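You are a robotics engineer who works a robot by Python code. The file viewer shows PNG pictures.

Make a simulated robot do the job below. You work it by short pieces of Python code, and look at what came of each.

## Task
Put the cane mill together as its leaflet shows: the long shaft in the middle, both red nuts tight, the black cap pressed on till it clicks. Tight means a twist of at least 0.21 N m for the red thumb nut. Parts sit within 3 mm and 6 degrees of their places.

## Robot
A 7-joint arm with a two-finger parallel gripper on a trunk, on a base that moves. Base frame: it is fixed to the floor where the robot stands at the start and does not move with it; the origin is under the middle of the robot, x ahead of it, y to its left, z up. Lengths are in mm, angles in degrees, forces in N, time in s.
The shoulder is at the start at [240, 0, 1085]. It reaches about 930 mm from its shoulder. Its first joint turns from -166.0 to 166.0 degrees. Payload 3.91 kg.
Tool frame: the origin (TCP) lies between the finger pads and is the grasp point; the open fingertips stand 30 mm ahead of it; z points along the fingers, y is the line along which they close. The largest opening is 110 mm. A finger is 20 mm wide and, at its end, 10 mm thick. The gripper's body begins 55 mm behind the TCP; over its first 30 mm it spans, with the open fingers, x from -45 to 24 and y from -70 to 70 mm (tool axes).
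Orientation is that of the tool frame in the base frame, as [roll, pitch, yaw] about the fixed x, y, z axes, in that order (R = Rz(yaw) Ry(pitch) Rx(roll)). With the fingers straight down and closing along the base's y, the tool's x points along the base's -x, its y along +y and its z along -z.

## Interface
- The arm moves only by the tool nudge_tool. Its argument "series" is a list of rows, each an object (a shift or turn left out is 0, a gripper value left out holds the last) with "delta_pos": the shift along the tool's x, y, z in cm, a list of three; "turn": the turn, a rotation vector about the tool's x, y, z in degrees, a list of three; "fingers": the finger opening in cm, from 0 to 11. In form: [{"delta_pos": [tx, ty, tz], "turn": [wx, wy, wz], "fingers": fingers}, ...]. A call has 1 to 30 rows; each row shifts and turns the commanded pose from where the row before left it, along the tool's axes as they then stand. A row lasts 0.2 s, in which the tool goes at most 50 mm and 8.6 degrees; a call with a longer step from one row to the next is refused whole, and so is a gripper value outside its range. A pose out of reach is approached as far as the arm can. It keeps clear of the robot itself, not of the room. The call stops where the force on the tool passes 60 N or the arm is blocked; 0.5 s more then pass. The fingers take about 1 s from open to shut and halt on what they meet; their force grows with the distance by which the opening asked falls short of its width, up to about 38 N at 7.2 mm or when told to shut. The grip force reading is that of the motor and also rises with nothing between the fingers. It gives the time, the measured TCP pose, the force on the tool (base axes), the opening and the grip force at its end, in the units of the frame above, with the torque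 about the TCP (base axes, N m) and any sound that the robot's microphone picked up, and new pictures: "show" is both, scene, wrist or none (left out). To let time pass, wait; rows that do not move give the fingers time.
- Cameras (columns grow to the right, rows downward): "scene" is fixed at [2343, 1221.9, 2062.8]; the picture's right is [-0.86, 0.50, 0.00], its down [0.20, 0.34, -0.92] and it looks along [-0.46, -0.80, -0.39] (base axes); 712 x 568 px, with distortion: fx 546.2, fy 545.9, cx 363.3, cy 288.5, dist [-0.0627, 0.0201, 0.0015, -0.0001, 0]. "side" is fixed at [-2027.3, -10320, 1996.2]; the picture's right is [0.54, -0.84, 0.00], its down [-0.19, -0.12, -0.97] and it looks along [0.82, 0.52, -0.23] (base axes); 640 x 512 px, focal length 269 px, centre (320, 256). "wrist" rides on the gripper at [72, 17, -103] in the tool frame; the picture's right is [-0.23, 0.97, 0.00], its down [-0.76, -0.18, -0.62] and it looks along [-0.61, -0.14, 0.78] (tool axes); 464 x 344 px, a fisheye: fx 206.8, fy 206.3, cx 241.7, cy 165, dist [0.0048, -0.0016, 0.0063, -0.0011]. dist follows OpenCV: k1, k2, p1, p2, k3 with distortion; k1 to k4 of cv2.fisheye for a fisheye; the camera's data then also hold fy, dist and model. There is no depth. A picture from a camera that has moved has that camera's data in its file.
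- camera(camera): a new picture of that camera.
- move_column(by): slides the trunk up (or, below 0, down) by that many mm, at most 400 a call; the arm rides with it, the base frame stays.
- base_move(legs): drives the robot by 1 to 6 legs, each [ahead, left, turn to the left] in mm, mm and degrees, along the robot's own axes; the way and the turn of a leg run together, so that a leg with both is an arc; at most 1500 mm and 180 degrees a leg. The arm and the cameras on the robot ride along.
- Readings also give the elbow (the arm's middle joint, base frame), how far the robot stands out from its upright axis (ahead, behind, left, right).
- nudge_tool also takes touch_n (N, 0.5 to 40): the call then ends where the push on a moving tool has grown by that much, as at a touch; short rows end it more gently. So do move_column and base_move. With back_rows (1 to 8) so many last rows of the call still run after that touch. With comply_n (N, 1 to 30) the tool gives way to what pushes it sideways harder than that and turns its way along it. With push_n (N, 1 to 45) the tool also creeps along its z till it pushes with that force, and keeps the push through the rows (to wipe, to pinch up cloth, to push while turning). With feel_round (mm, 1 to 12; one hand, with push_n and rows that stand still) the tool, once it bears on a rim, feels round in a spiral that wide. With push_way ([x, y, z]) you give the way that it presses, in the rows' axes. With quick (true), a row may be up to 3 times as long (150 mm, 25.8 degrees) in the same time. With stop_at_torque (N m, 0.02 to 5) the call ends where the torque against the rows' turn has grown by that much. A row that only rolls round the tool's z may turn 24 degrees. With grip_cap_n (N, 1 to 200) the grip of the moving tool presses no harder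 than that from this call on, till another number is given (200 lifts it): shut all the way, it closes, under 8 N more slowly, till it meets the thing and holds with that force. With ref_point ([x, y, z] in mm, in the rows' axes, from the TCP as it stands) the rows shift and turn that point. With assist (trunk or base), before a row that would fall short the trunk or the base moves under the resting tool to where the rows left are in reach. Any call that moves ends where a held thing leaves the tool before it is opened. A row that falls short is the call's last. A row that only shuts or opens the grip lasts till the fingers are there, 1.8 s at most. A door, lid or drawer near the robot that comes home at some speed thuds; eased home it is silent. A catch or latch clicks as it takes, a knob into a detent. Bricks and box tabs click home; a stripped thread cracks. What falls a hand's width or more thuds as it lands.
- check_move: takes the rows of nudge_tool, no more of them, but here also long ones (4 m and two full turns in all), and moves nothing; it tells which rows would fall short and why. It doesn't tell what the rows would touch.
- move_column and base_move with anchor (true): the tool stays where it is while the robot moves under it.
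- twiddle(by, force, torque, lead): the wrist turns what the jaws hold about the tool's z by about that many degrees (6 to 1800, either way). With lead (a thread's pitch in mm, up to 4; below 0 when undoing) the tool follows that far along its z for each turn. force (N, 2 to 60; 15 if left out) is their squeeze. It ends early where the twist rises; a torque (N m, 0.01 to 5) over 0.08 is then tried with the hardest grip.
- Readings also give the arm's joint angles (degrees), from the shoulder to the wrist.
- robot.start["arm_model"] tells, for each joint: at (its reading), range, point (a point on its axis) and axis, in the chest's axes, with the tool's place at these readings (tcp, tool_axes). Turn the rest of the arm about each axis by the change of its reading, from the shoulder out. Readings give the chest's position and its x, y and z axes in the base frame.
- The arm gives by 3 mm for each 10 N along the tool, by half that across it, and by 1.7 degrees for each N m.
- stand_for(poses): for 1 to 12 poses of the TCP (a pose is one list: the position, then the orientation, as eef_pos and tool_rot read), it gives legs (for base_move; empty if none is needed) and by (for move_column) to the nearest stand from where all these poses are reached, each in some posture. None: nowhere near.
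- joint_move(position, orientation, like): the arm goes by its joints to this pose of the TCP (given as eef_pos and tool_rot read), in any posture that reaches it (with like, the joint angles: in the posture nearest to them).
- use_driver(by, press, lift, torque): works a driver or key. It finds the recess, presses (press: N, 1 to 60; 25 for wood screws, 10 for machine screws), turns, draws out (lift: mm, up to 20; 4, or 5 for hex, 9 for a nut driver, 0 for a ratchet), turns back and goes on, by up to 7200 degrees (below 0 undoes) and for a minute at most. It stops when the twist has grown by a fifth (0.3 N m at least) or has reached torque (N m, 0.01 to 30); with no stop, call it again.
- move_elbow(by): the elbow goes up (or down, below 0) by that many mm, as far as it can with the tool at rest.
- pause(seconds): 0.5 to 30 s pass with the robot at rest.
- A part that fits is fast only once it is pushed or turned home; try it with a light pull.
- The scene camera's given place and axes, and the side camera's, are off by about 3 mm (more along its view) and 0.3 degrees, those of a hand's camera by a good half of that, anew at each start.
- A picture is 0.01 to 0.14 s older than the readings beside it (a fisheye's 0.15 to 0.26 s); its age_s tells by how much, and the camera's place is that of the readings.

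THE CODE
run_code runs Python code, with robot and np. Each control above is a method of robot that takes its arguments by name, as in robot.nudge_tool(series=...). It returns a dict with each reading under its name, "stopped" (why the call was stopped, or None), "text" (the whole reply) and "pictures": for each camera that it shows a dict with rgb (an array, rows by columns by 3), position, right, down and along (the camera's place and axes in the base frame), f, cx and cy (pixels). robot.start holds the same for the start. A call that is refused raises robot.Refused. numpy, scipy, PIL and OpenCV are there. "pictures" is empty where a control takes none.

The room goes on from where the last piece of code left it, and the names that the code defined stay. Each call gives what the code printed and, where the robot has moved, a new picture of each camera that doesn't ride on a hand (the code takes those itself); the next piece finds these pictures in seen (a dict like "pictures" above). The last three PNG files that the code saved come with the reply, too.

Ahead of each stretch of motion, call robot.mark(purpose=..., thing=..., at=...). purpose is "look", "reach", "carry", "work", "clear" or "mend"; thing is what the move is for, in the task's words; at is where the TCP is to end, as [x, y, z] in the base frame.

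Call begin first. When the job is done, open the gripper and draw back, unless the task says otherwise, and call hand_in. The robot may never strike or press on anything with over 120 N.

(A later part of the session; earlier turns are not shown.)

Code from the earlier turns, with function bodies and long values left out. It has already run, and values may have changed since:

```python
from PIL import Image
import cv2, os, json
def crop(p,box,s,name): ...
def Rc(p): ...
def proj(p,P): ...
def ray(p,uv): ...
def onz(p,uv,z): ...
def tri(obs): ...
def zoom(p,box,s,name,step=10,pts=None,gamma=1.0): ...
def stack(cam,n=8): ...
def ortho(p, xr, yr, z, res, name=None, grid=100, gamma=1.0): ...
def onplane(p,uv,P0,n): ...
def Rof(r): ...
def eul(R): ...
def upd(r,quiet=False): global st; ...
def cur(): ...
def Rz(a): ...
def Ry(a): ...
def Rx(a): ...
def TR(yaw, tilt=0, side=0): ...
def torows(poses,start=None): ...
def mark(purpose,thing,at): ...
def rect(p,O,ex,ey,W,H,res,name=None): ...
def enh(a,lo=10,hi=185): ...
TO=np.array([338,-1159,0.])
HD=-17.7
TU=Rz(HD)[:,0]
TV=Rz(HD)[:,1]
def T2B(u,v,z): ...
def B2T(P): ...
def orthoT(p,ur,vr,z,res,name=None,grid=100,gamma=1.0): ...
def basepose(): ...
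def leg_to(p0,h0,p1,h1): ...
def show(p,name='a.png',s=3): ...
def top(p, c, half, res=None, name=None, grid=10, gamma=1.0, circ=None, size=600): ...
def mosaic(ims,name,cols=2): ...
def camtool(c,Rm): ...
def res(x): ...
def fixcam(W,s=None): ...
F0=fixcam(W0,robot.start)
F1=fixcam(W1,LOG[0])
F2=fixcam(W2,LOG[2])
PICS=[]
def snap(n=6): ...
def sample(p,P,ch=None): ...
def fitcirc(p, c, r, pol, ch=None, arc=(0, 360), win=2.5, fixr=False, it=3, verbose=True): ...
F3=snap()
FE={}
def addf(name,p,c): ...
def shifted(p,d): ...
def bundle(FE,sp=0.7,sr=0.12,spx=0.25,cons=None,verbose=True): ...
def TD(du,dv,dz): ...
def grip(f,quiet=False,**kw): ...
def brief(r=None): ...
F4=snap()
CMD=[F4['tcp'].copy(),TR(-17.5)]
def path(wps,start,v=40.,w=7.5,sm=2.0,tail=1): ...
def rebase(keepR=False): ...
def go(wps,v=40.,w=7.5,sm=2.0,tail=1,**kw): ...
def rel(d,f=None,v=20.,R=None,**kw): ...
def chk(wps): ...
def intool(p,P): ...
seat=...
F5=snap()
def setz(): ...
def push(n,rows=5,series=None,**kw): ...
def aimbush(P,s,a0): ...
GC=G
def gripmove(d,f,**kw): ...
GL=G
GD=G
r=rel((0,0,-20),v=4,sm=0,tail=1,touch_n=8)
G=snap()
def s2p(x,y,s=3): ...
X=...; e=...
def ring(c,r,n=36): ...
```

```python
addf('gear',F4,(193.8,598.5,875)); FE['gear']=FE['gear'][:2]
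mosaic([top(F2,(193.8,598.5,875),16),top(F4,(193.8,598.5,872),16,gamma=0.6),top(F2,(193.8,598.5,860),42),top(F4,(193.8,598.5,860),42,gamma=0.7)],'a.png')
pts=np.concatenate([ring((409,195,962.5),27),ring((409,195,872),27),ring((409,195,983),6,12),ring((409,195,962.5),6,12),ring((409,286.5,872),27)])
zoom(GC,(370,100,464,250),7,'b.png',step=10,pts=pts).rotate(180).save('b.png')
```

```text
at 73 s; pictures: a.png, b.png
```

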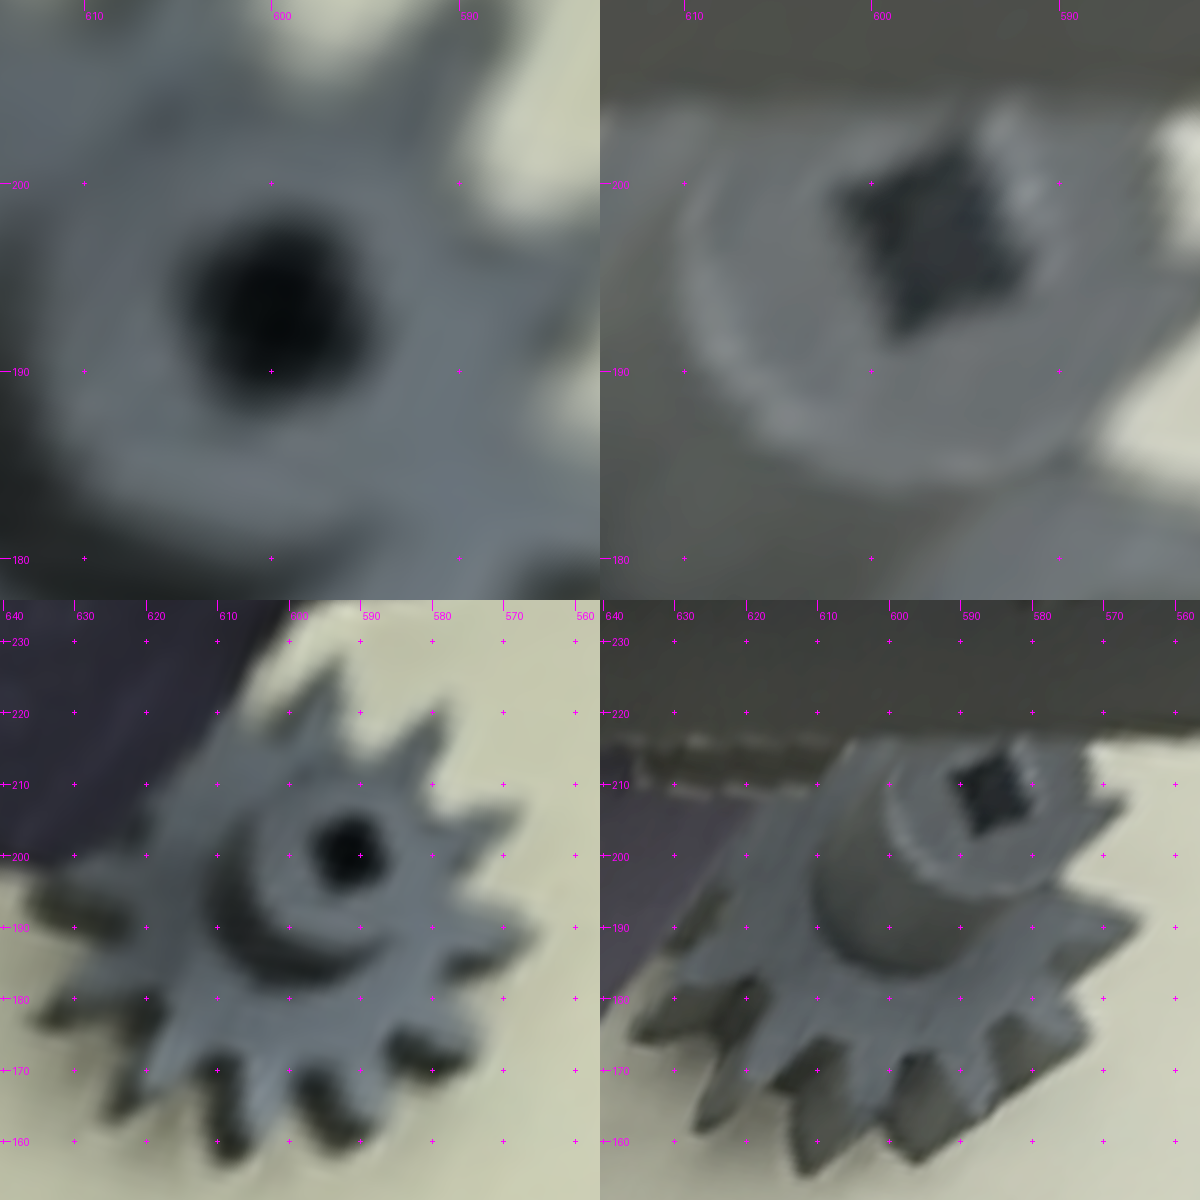

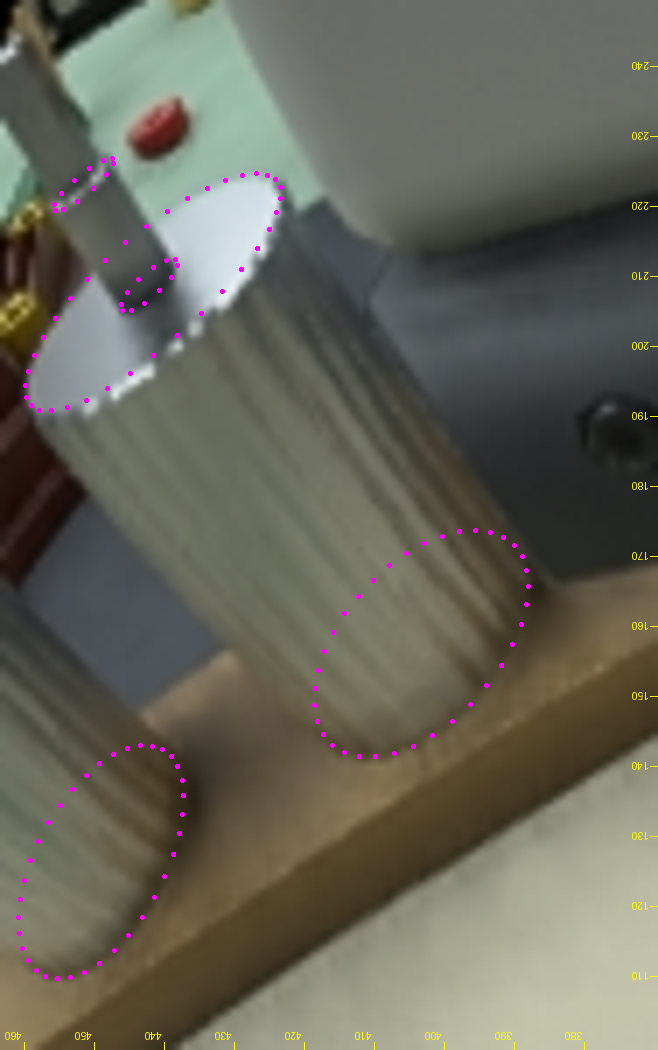

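```python
mark('clear','strainer',T2B(79,950,1000))
grip(37,quiet=True)
CMD[0]=G['tcp'].copy()
RL=TR(HD-35)
wp=[(T2B(79,950,990),None),(T2B(110,900,1080),None),(T2B(220,680,1100),TR(HD+15)),(T2B(409,286.5,1105),RL,36),(T2B(409,286.5,1092),RL,None,10)]
chk(wp)
mark('reach','long-shaft roller',T2B(409,286.5,1020))
go(wp)
G=snap(); GR=G; show(G)
mosaic([top(G,(409,286.5,1036),14),top(G,(409,286.5,962.5),34),top(G,(409,195,1006),14),top(G,(409,195,962.5),34)],'b.png')
```

```text
every row is in reach
t 79.3 T [ 406.6  286.5 1088.4] rot [-179.9, -0.2, 127.4] F [ 0.1  1.3 -0.3] M [0.01, -0.01, 0.02] open 36.4 grip 0.1 stop None q [62.4, 107.8, -79.2, 79.1, -74.0, 103.7, -124.6] elbow [  68.3  194.9 1203.6]
   err [-2.4 -0.  -3.6] [0.  0.2 0.1]
at 79 s; pictures: scene, side, a.png, b.png
```

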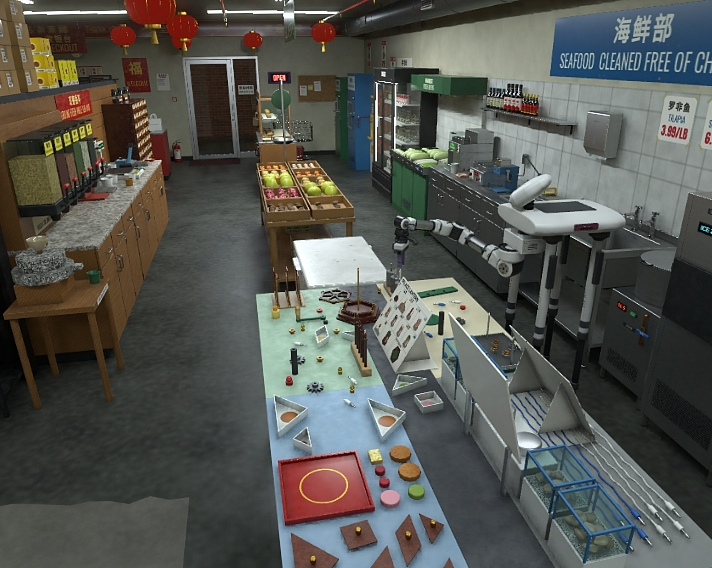

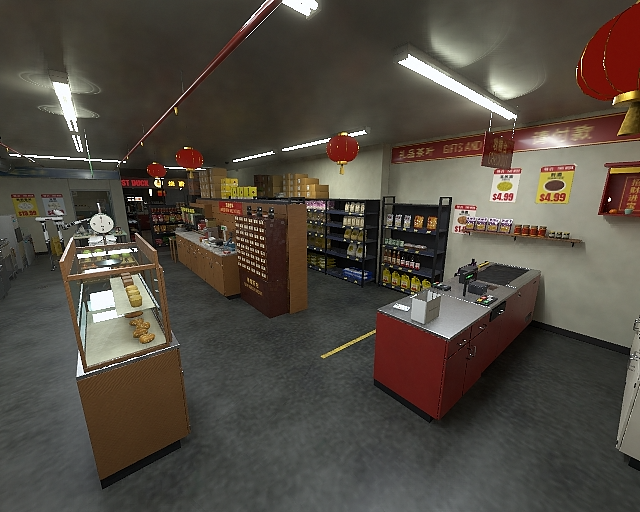

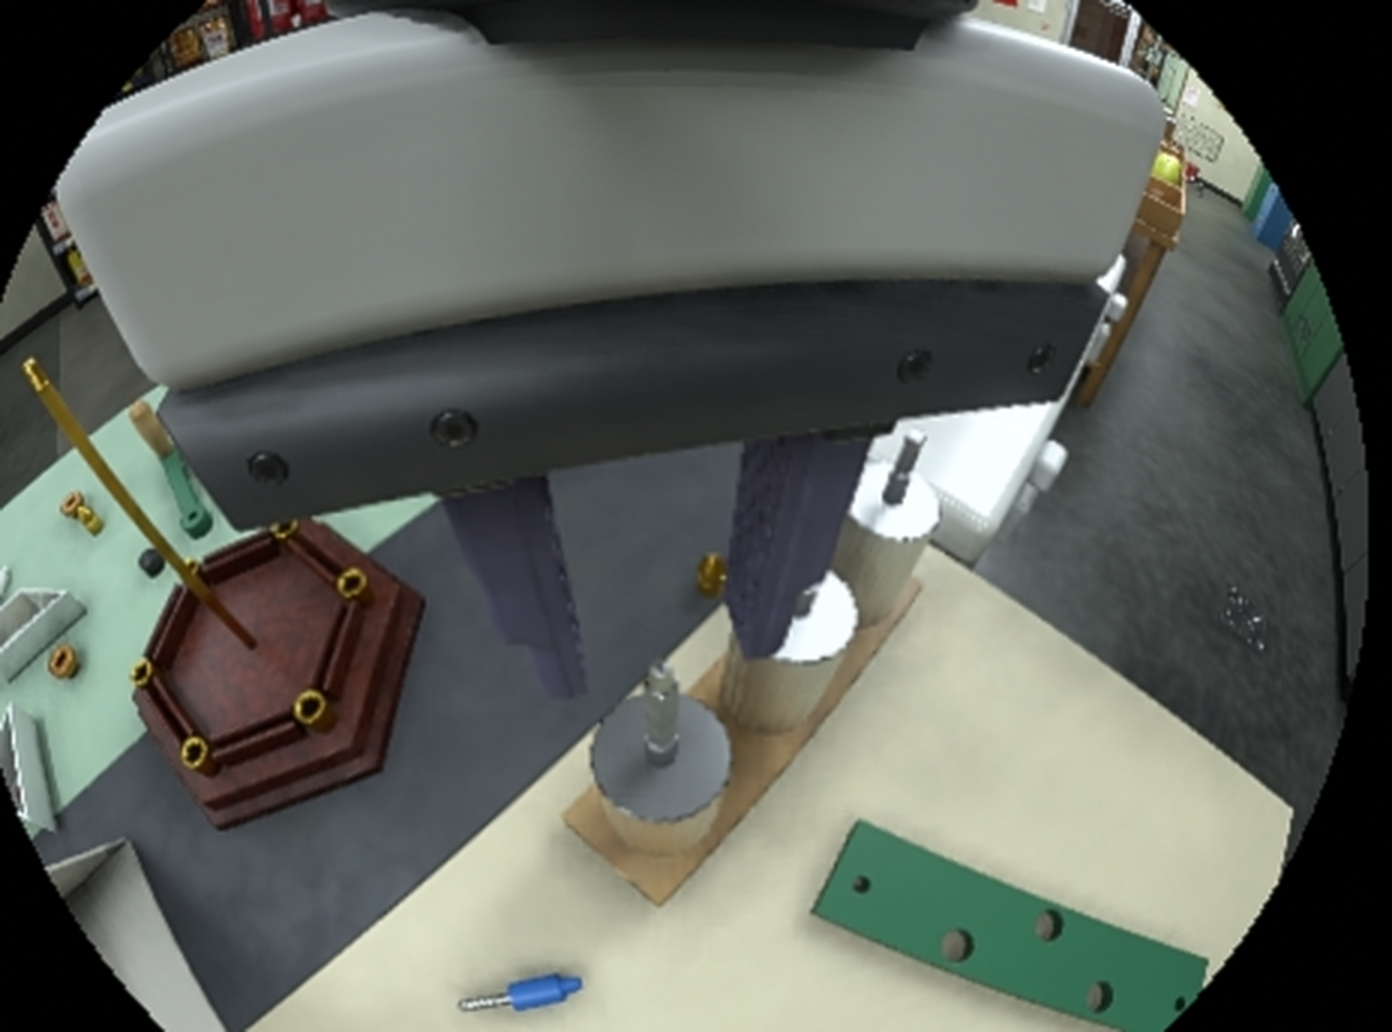

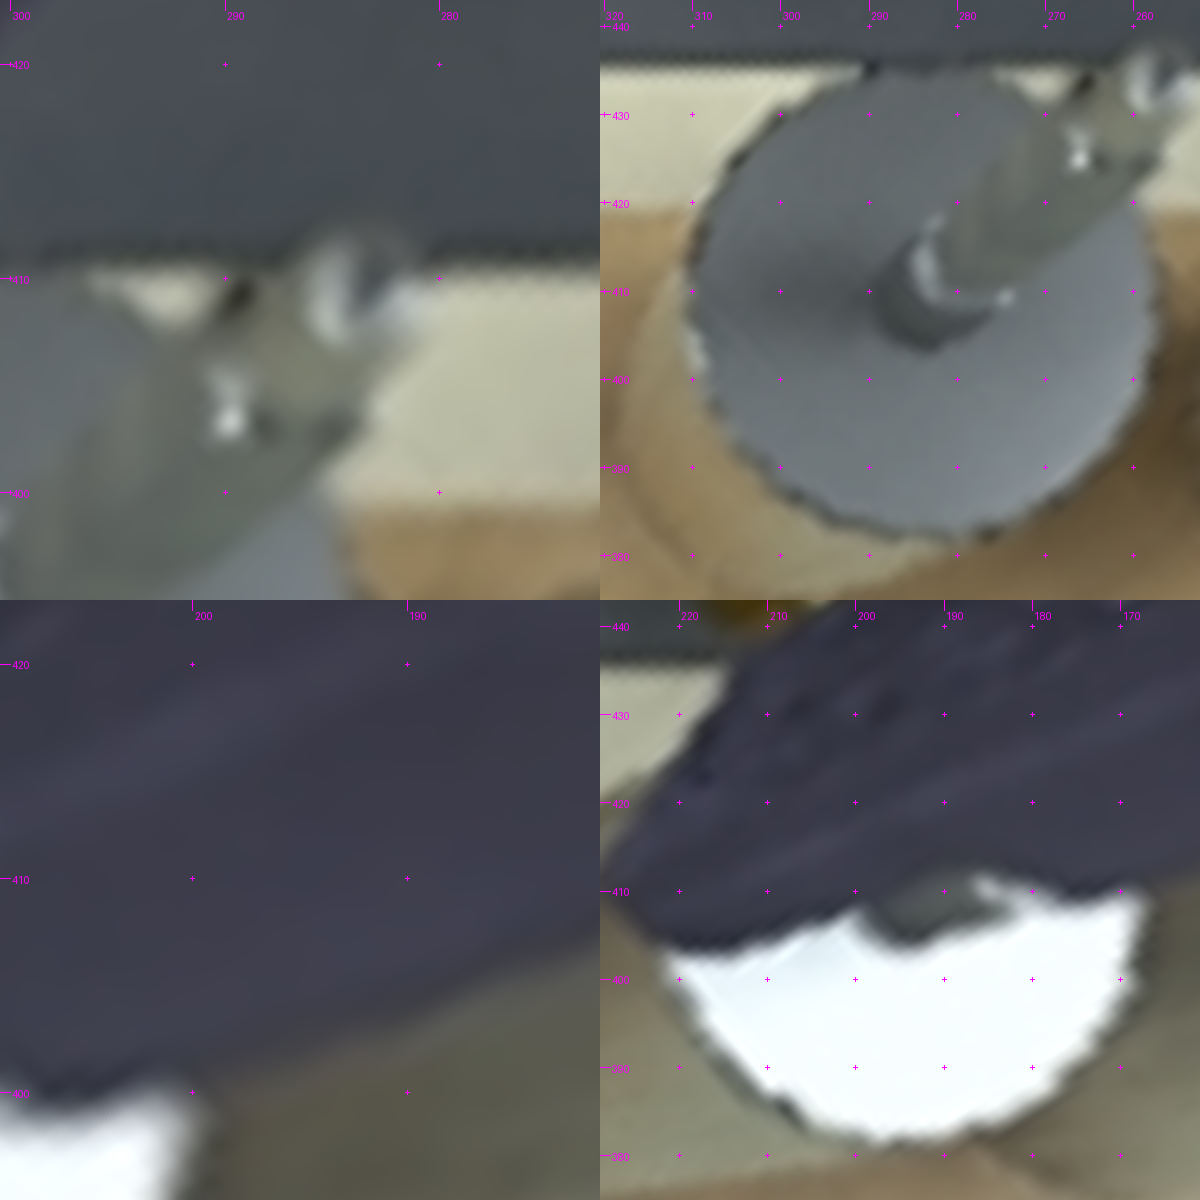

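```python
GR=snap(24)
cr,rr=fitcirc(GR,(408.5,284.3,962.5),26.5,0,arc=(90,270),win=2)
def enh2(im,lo,hi): return Image.fromarray(enh(np.array(im),lo,hi))
def sq(c,a,th): return np.array([T2B(c[0]+a*np.sqrt(2)*np.cos(np.radians(th+45+90*k)),c[1]+a*np.sqrt(2)*np.sin(np.radians(th+45+90*k)),c[2]) for k in range(4)])
i1=enh2(zoom(GR,(228,82,258,128),20,'t.png',step=5),50,170).rotate(180)
i2=enh2(zoom(GR,(228,82,258,128),20,'t.png',step=5,pts=np.concatenate([sq((cr[0],cr[1],1026),4.2,0),sq((cr[0],cr[1],983),4.2,0),ring((cr[0],cr[1],983),6,16),ring((cr[0],cr[1],1036),3,12)])),50,170).rotate(180)
i3=zoom(GR,(148,168,178,214),20,'t.png',step=5).rotate(180)
mosaic([i1,i2,i3],'a.png',3); os.remove('t.png')
```

```text
circle [408.5 284.3 962.5] r 26.53 rms 0.46 n 33
at 79 s; pictures: a.png
```

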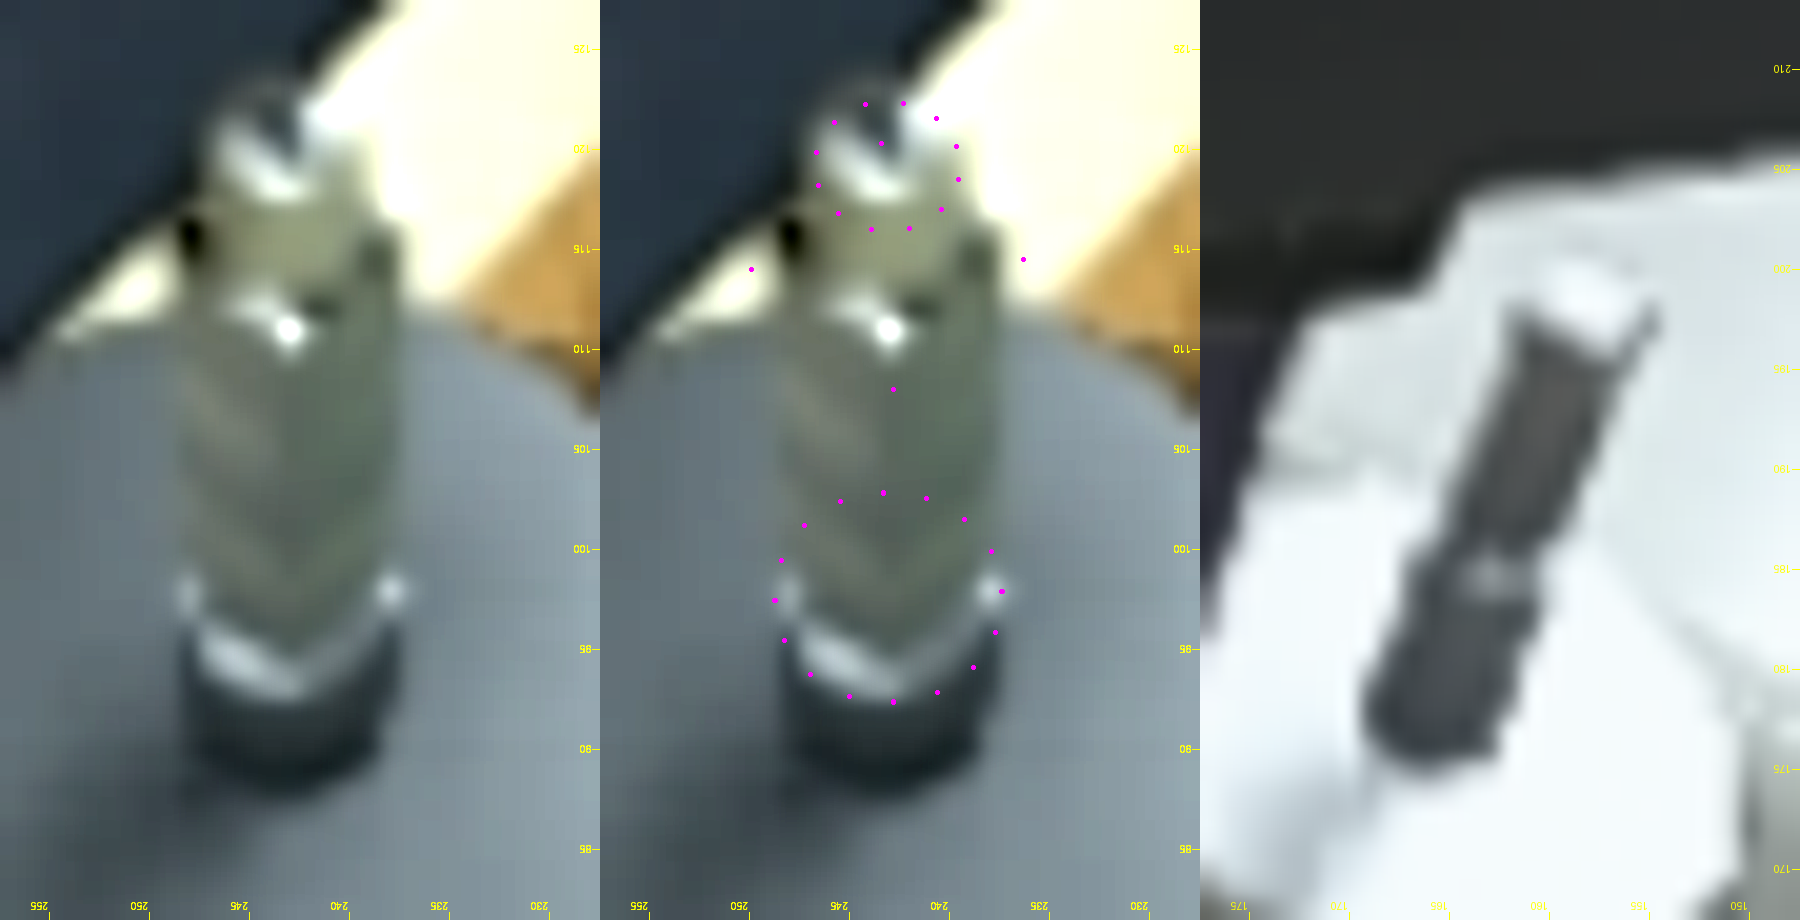

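```python
R0_=TR(HD)
CMD[0]=CMD[0]+(GR['tcp']-CMD[0])*0.6
wp=[(T2B(408.5,284.3,1062),R0_,28),(T2B(408.5,284.3,1018),R0_,None,16)]
go(wp,v=25)
G=snap(); show(G)
cr2,rr=fitcirc(G,(408.5,284.3,962.5),26.5,0,arc=(100,260),win=2.5); print(B2T(G['tcp']),intool(G,T2B(*cr2)))
mosaic([top(G,cr2,34,circ=[(cr2[0],cr2[1],rr)]),top(G,(cr2[0],cr2[1],1029),14)],'b.png')
```

```text
t 81.6 T [ 409.8  283.9 1017.2] rot [-179.9, -0.3, 162.1] F [-0.7  0.3  0.1] M [-0.01, 0.03, 0.01] open 28.3 grip 0.1 stop None q [63.7, 100.4, -81.1, 84.1, -80.4, 100.1, -157.5] elbow [  68.1  184.4 1152.9]
   err [ 1.3 -0.4 -0.8] [-0.1  0.3 -0.2]
circle [407.7 284.4 962.5] r 26.46 rms 0.42 n 30
[ 409.5  283.7 1017. ] [ 1.5  0.8 54.5]
at 82 s; pictures: scene, side, a.png, b.png
```

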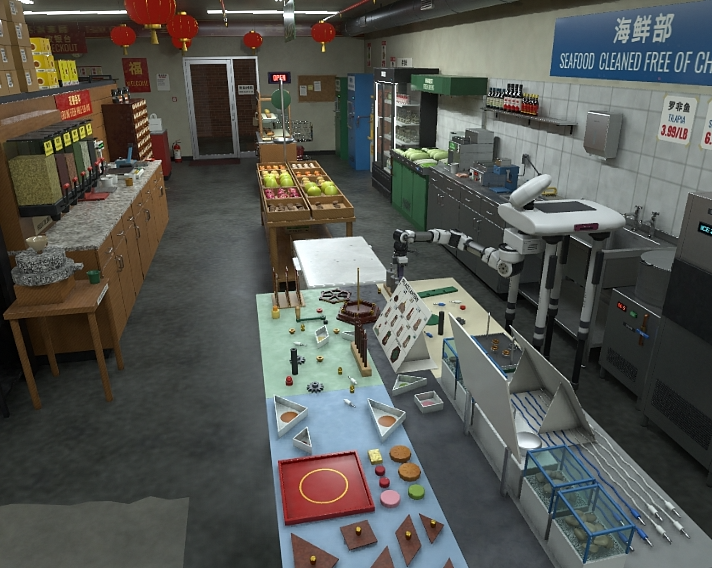

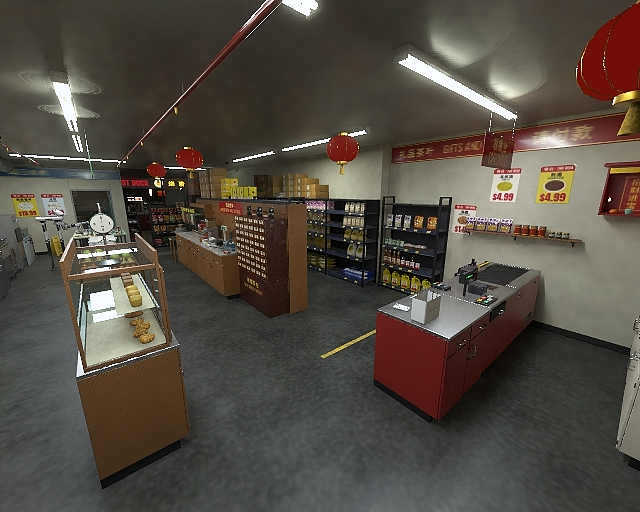

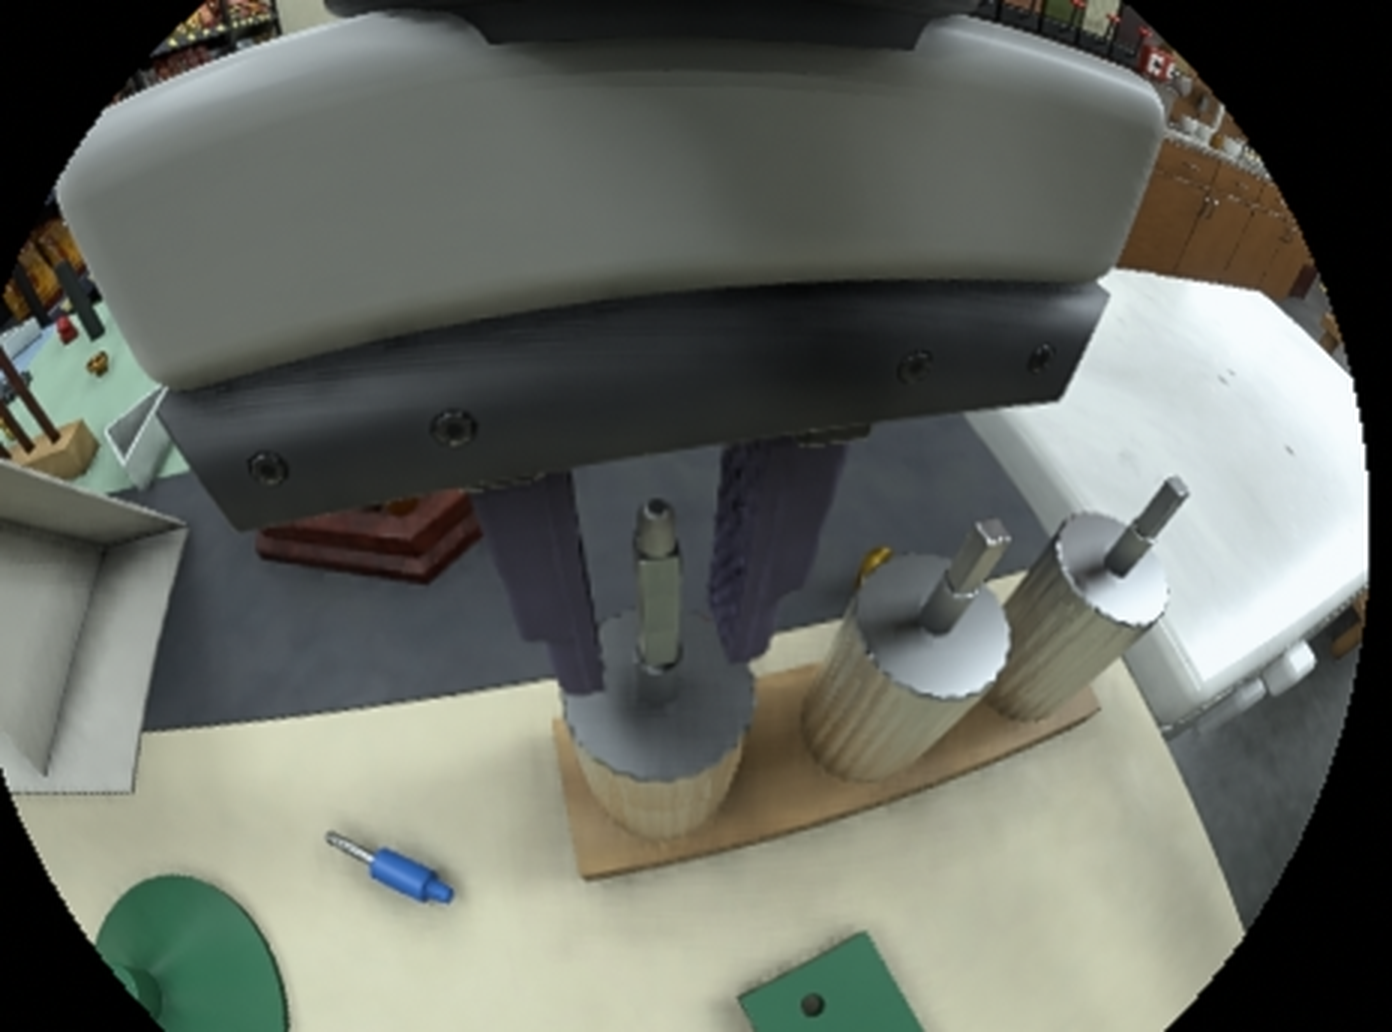

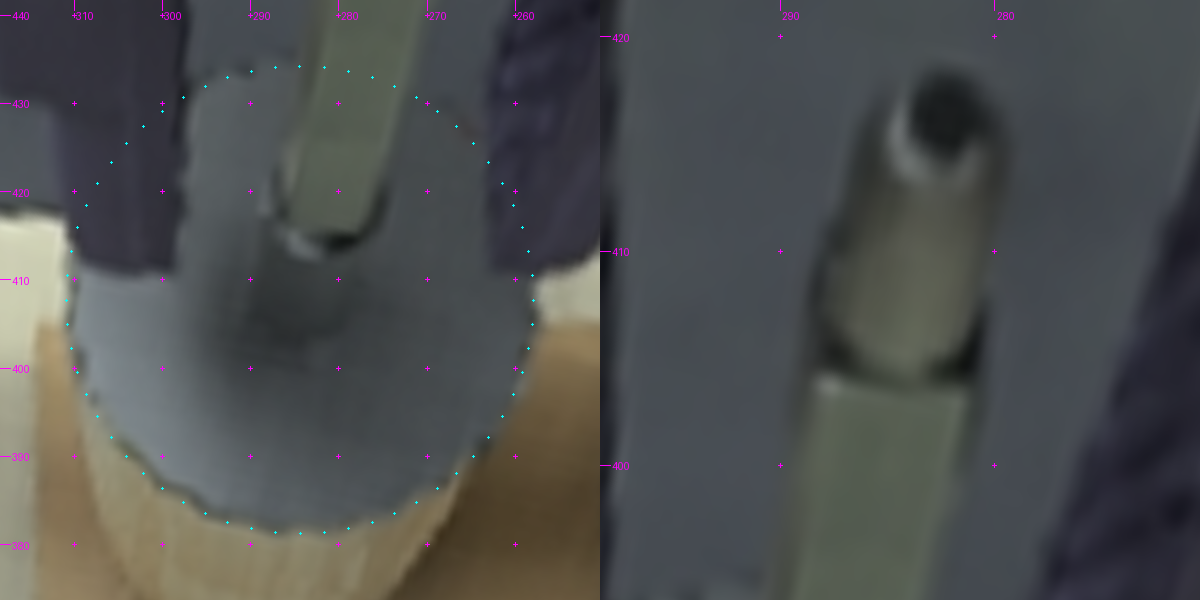

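```python
GR2=G
cM,_=fitcirc(G,(408,194,962.5),26.5,0,arc=(100,320),win=2.5,fixr=True); cR,_=fitcirc(G,(408,104,962.5),26.5,0,arc=(60,240),win=2.5,fixr=True)
gripmove((-1,0.7,0),0)
GR3=snap()
mark('carry','long-shaft roller',T2B(165.3,950,1041))
rel((0,0,34),v=9,tail=2,touch_n=25)
G=snap(); GR4=G; show(G); show(GR3,'b.png')
```

```text
circle [408.9 195.4 962.5] r 26.50 rms 0.22 n 31
circle [408.9 107.5 962.5] r 26.50 rms 0.45 n 33
t 82.7 T [ 408.6  284.5 1017. ] rot [-179.9, -0.3, 162.1] F [ 0.2 -1.7 -0.5] M [0.04, 0.02, 0.0] open 8.3 grip 38.0 stop None q [63.8, 100.4, -80.9, 84.3, -80.3, 100.1, -157.3] elbow [  67.   182.  1159.3]
  >> mean force: [-0.03, -0.12, -8.36]
t 85.1 T [ 408.2  286.  1050.2] rot [-179.9, -0.3, 162.1] F [ 0.5 -0.9 -8.1] M [0.0, 0.03, -0.02] open 8.3 grip 38.4 stop None q [63.1, 102.9, -79.0, 82.2, -78.3, 102.7, -158.0] elbow [  70.7  188.4 1173.5]
   err [ 0.7  1.  -1.8] [-0.1  0.3 -0.2]
at 85 s; pictures: scene, side, a.png, b.png
```

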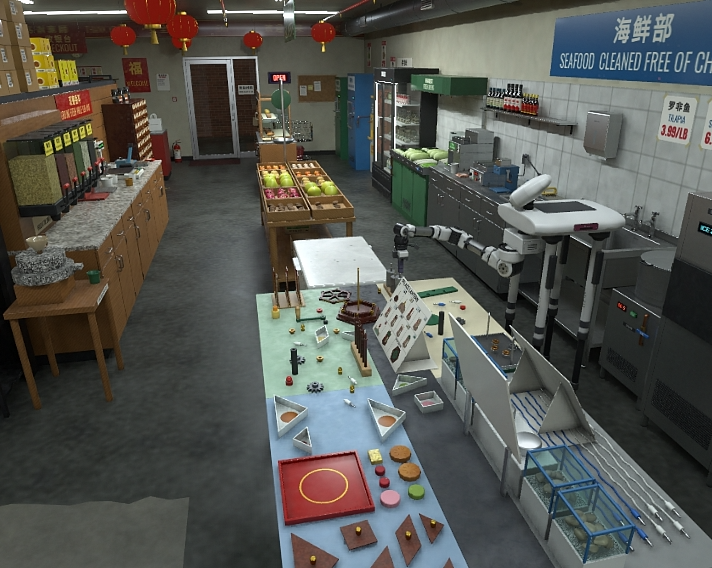

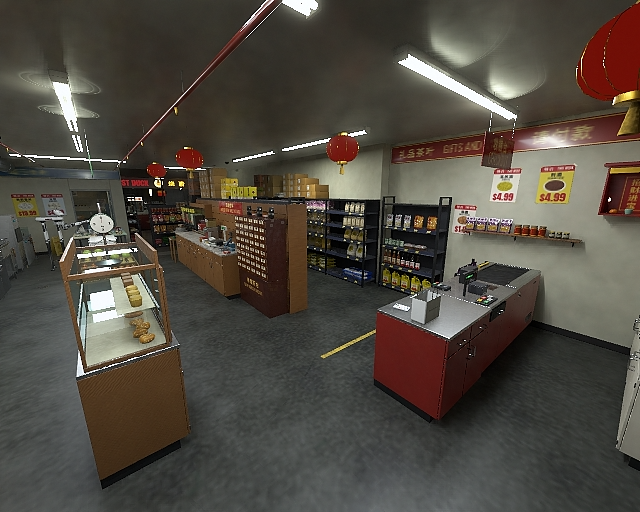

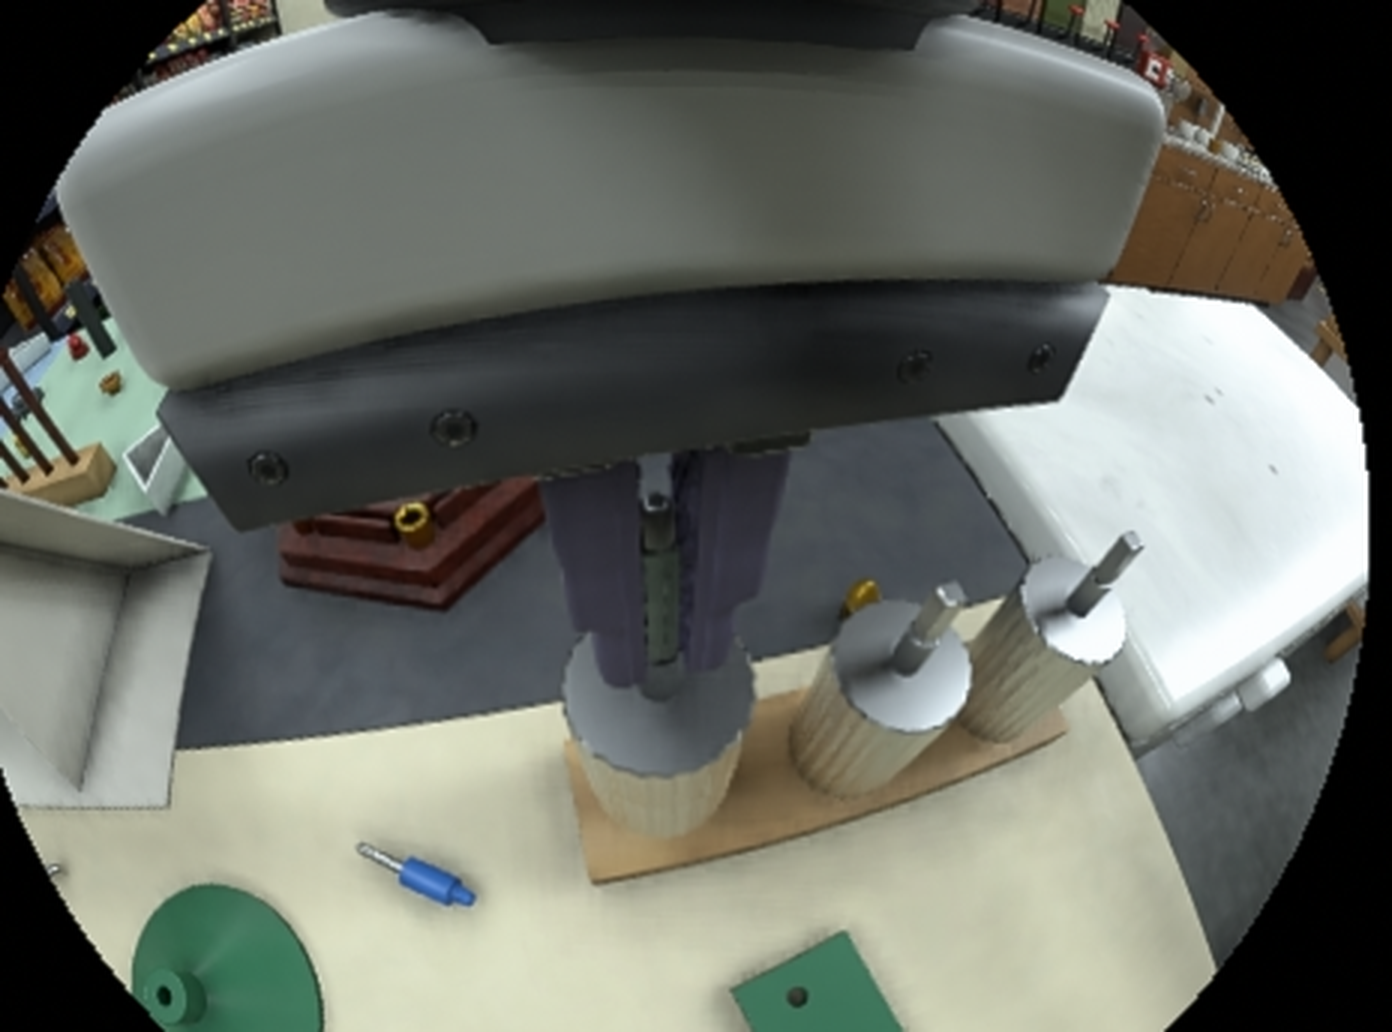

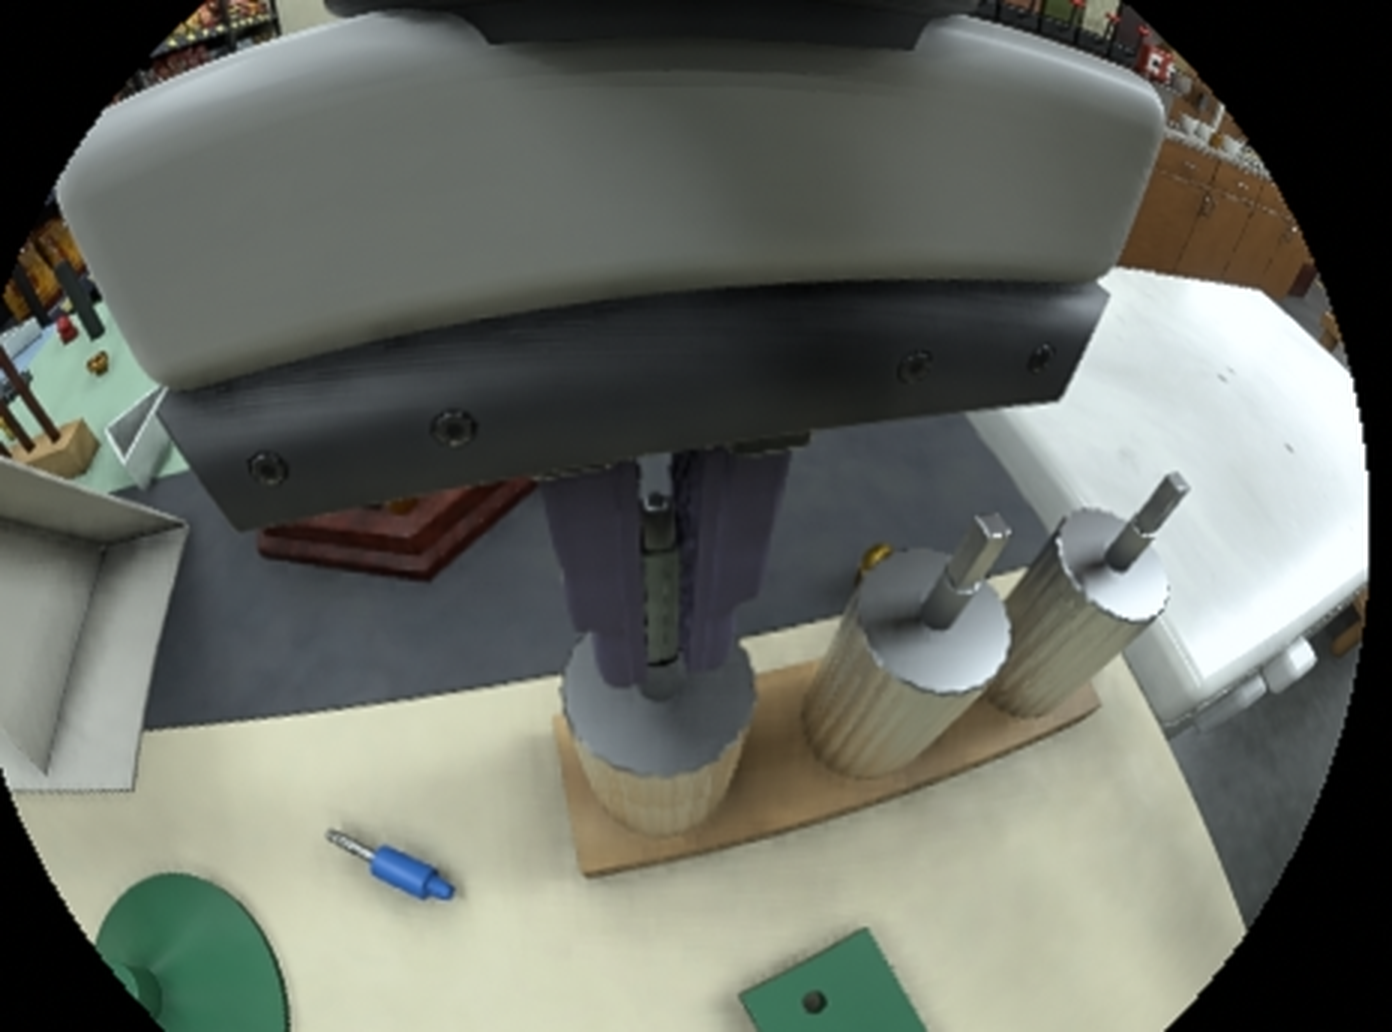

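```python
wp=[(T2B(400,300,1100),None),(T2B(330,560,1150),None),(T2B(235,850,1150),None),(T2B(166,950,1120),None),(T2B(166,950,1078),None,None,14)]
chk(wp)
go(wp,v=32,sm=3)
G=snap(); GM=G; show(G)
```

```text
every row is in reach
  >> mean force: [-0.19, -0.08, -8.31]
t 92.4 T [ 167.5  951.5 1077.7] rot [179.7, -0.1, 162.1] F [-0.9 -0.1 -9.4] M [0.0, -0.01, 0.01] open 8.3 grip 37.7 stop None q [-13.3, 111.8, -83.9, 83.8, -68.7, 97.6, -79.8] elbow [ 194.5  593.  1219.4]
   err [ 1.5  1.5 -0.3] [ 0.3  0.1 -0.2]
at 92 s; pictures: scene, side, a.png
```

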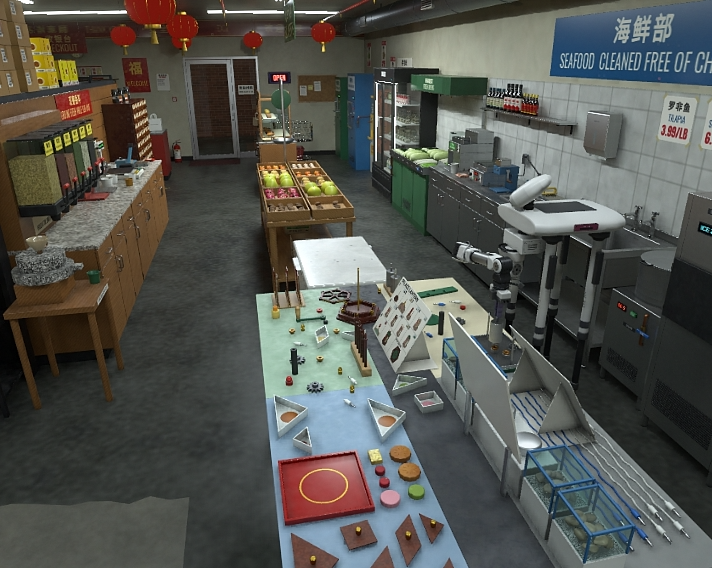

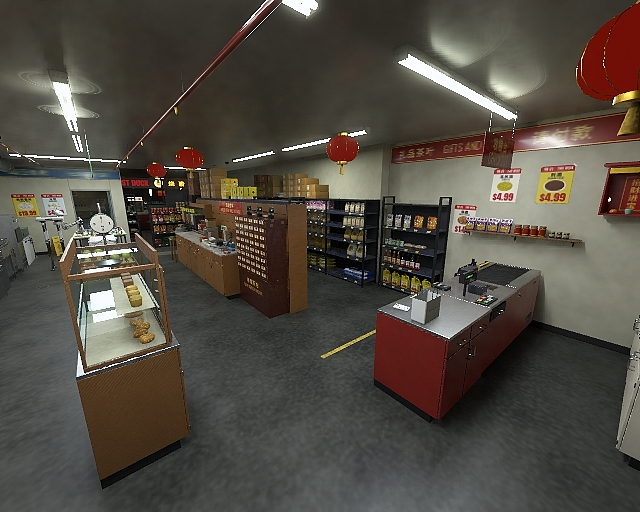

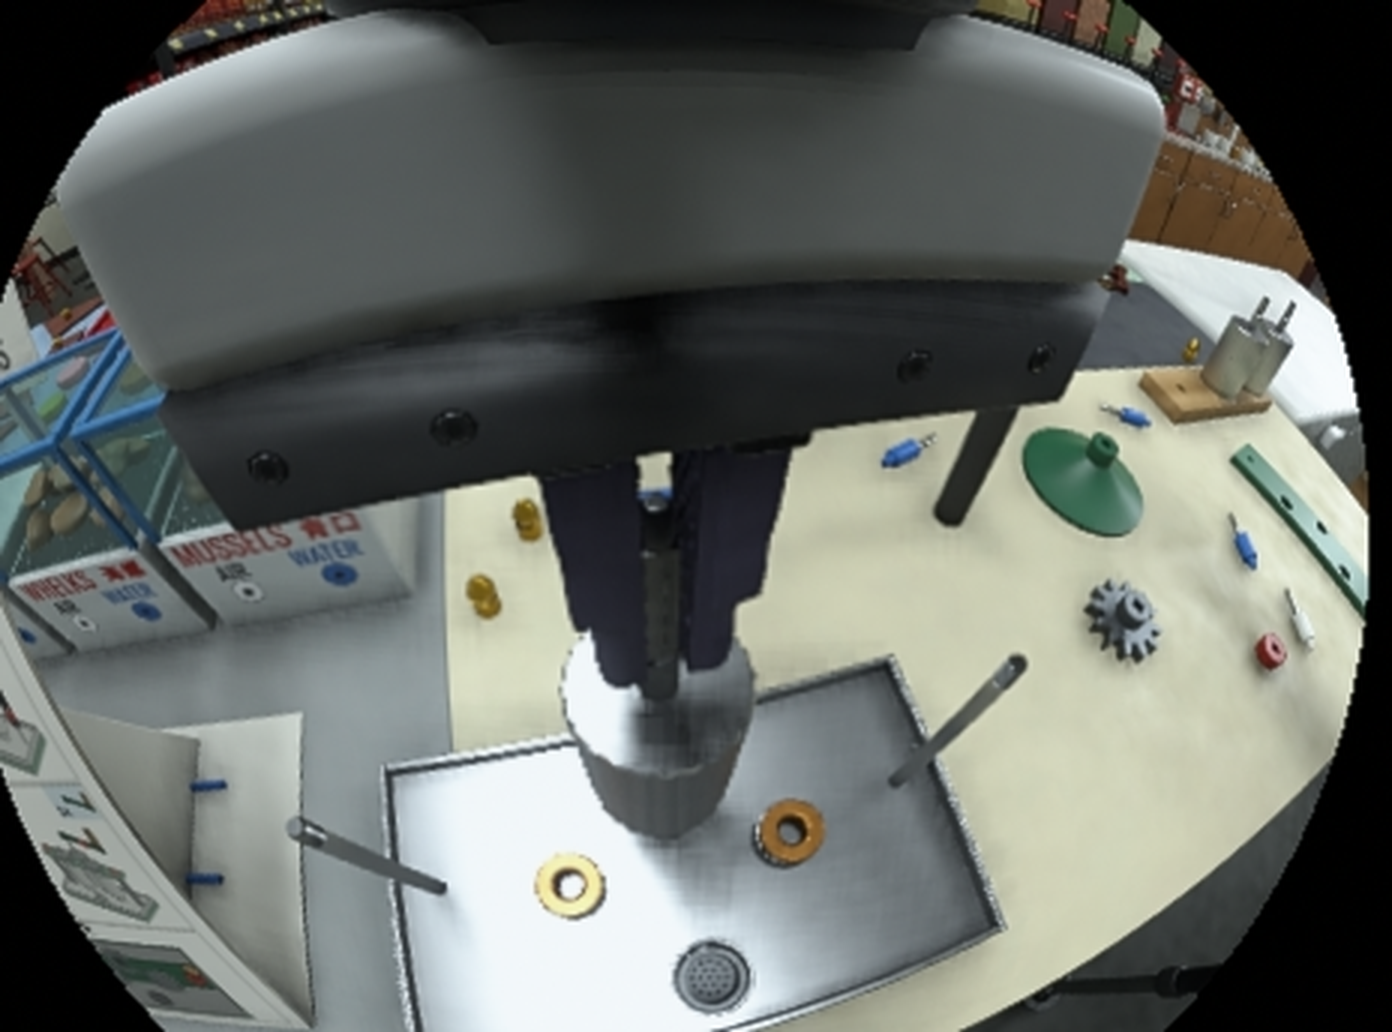

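```python
ZB=896.5
def bushfit(P,c,**k):
    a,_=fitcirc(P,(c[0],c[1],ZB),7.6,0,verbose=False,win=2); 
    b,rb=fitcirc(P,a,15,1,[-1,0,1],verbose=False,win=1.5,**k)
    return b,rb
for P in PICS:
    t=B2T(P['tcp'])
    if abs(t[1]-950)<80 and t[2]<1000 and t[2]>910 and (P is GL or P is GD or abs(t[1]-1002)<2 or abs(t[1]-949.5)<2):
        print('pic',t,[ (k,np.round(bushfit(P,seat[k])[0][:2],1).tolist(),round(bushfit(P,seat[k])[1],1)) for k in 'RML' if np.hypot(*(seat[k][:2]-t[:2]))>20])
def rollerpose(P,dtop=54.6,L=90.5,name='b.png'):
    t=B2T(P['tcp']); cam=B2T(P['position']); a0=np.degrees(np.arctan2(cam[1]-t[1],cam[0]-t[0]))
    ax=B2T(P['tcp']+P['R']@np.array([0,0,dtop])); bx=B2T(P['tcp']+P['R']@np.array([0,0,dtop+L]))
    ct,_=fitcirc(P,ax,26.5,0,arc=(a0-100,a0+100),win=2.5,fixr=True,verbose=False)
    cb,_=fitcirc(P,bx,26.7,0,arc=(a0-65,a0+65),win=3,fixr=True,verbose=False)
    print('roller top',np.round(ct,1),'in tool',np.round(intool(P,T2B(*ct)),1),'bottom',np.round(cb,1),'in tool',np.round(intool(P,T2B(*cb)),1))
    if name: mosaic([top(P,ct,34,circ=[(ct[0],ct[1],26.5)]),top(P,cb,34,circ=[(cb[0],cb[1],26.7)])],name)
    return ct,cb
rollerpose(GR3,name='a.png'); rollerpose(GR4,name=None); ct,cb=rollerpose(GM)
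bR,_=bushfit(GM,seat['R']); bL,_=bushfit(GM,seat['L']); print(bR,bL)
```

```text
pic [164.7 948.5 956.6] [('R', [135.8, 897.4], np.float64(14.5)), ('L', [134.6, 1001.9], np.float64(15.1))]
pic [165.5 949.8 920.1] [('R', [136.0, 896.8], np.float64(14.5)), ('L', [134.3, 996.8], np.float64(15.3))]
pic [ 134.9 1001.7  961.3] [('R', [136.2, 897.7], np.float64(14.7)), ('M', [165.7, 949.9], np.float64(14.7))]
pic [ 135.3 1001.9  920.3] [('R', [136.4, 898.1], np.float64(14.9)), ('M', [166.0, 950.5], np.float64(14.6))]
pic [ 76.6 947.1 963.8] [('R', [135.5, 897.1], np.float64(14.8)), ('M', [164.7, 950.6], np.float64(15.4)), ('L', [133.9, 1000.8], np.float64(15.0))]
pic [ 79.5 950.  915. ] [('R', [136.6, 897.5], np.float64(14.9)), ('M', [165.6, 948.8], np.float64(15.5)), ('L', [133.5, 1002.1], np.float64(15.4))]
roller top [407.4 285.  963.2] in tool [ 0.1  0.8 54.6] bottom [409.5 284.5 872.7] in tool [ -2.6   0.3 145.1]
roller top [407.8 285.8 995.9] in tool [ 0.2  0.5 54.6] bottom [408.5 285.3 905.4] in tool [ -1.    0.2 145.1]
roller top [ 166.8  951.3 1023.5] in tool [-0.4 -0.3 54.6] bottom [167.2 952.  933. ] in tool [ -1.1  -0.2 145.1]
[135.7 898.  896.5] [ 134.3 1001.1  896.5]
at 92 s; pictures: a.png, b.png
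```

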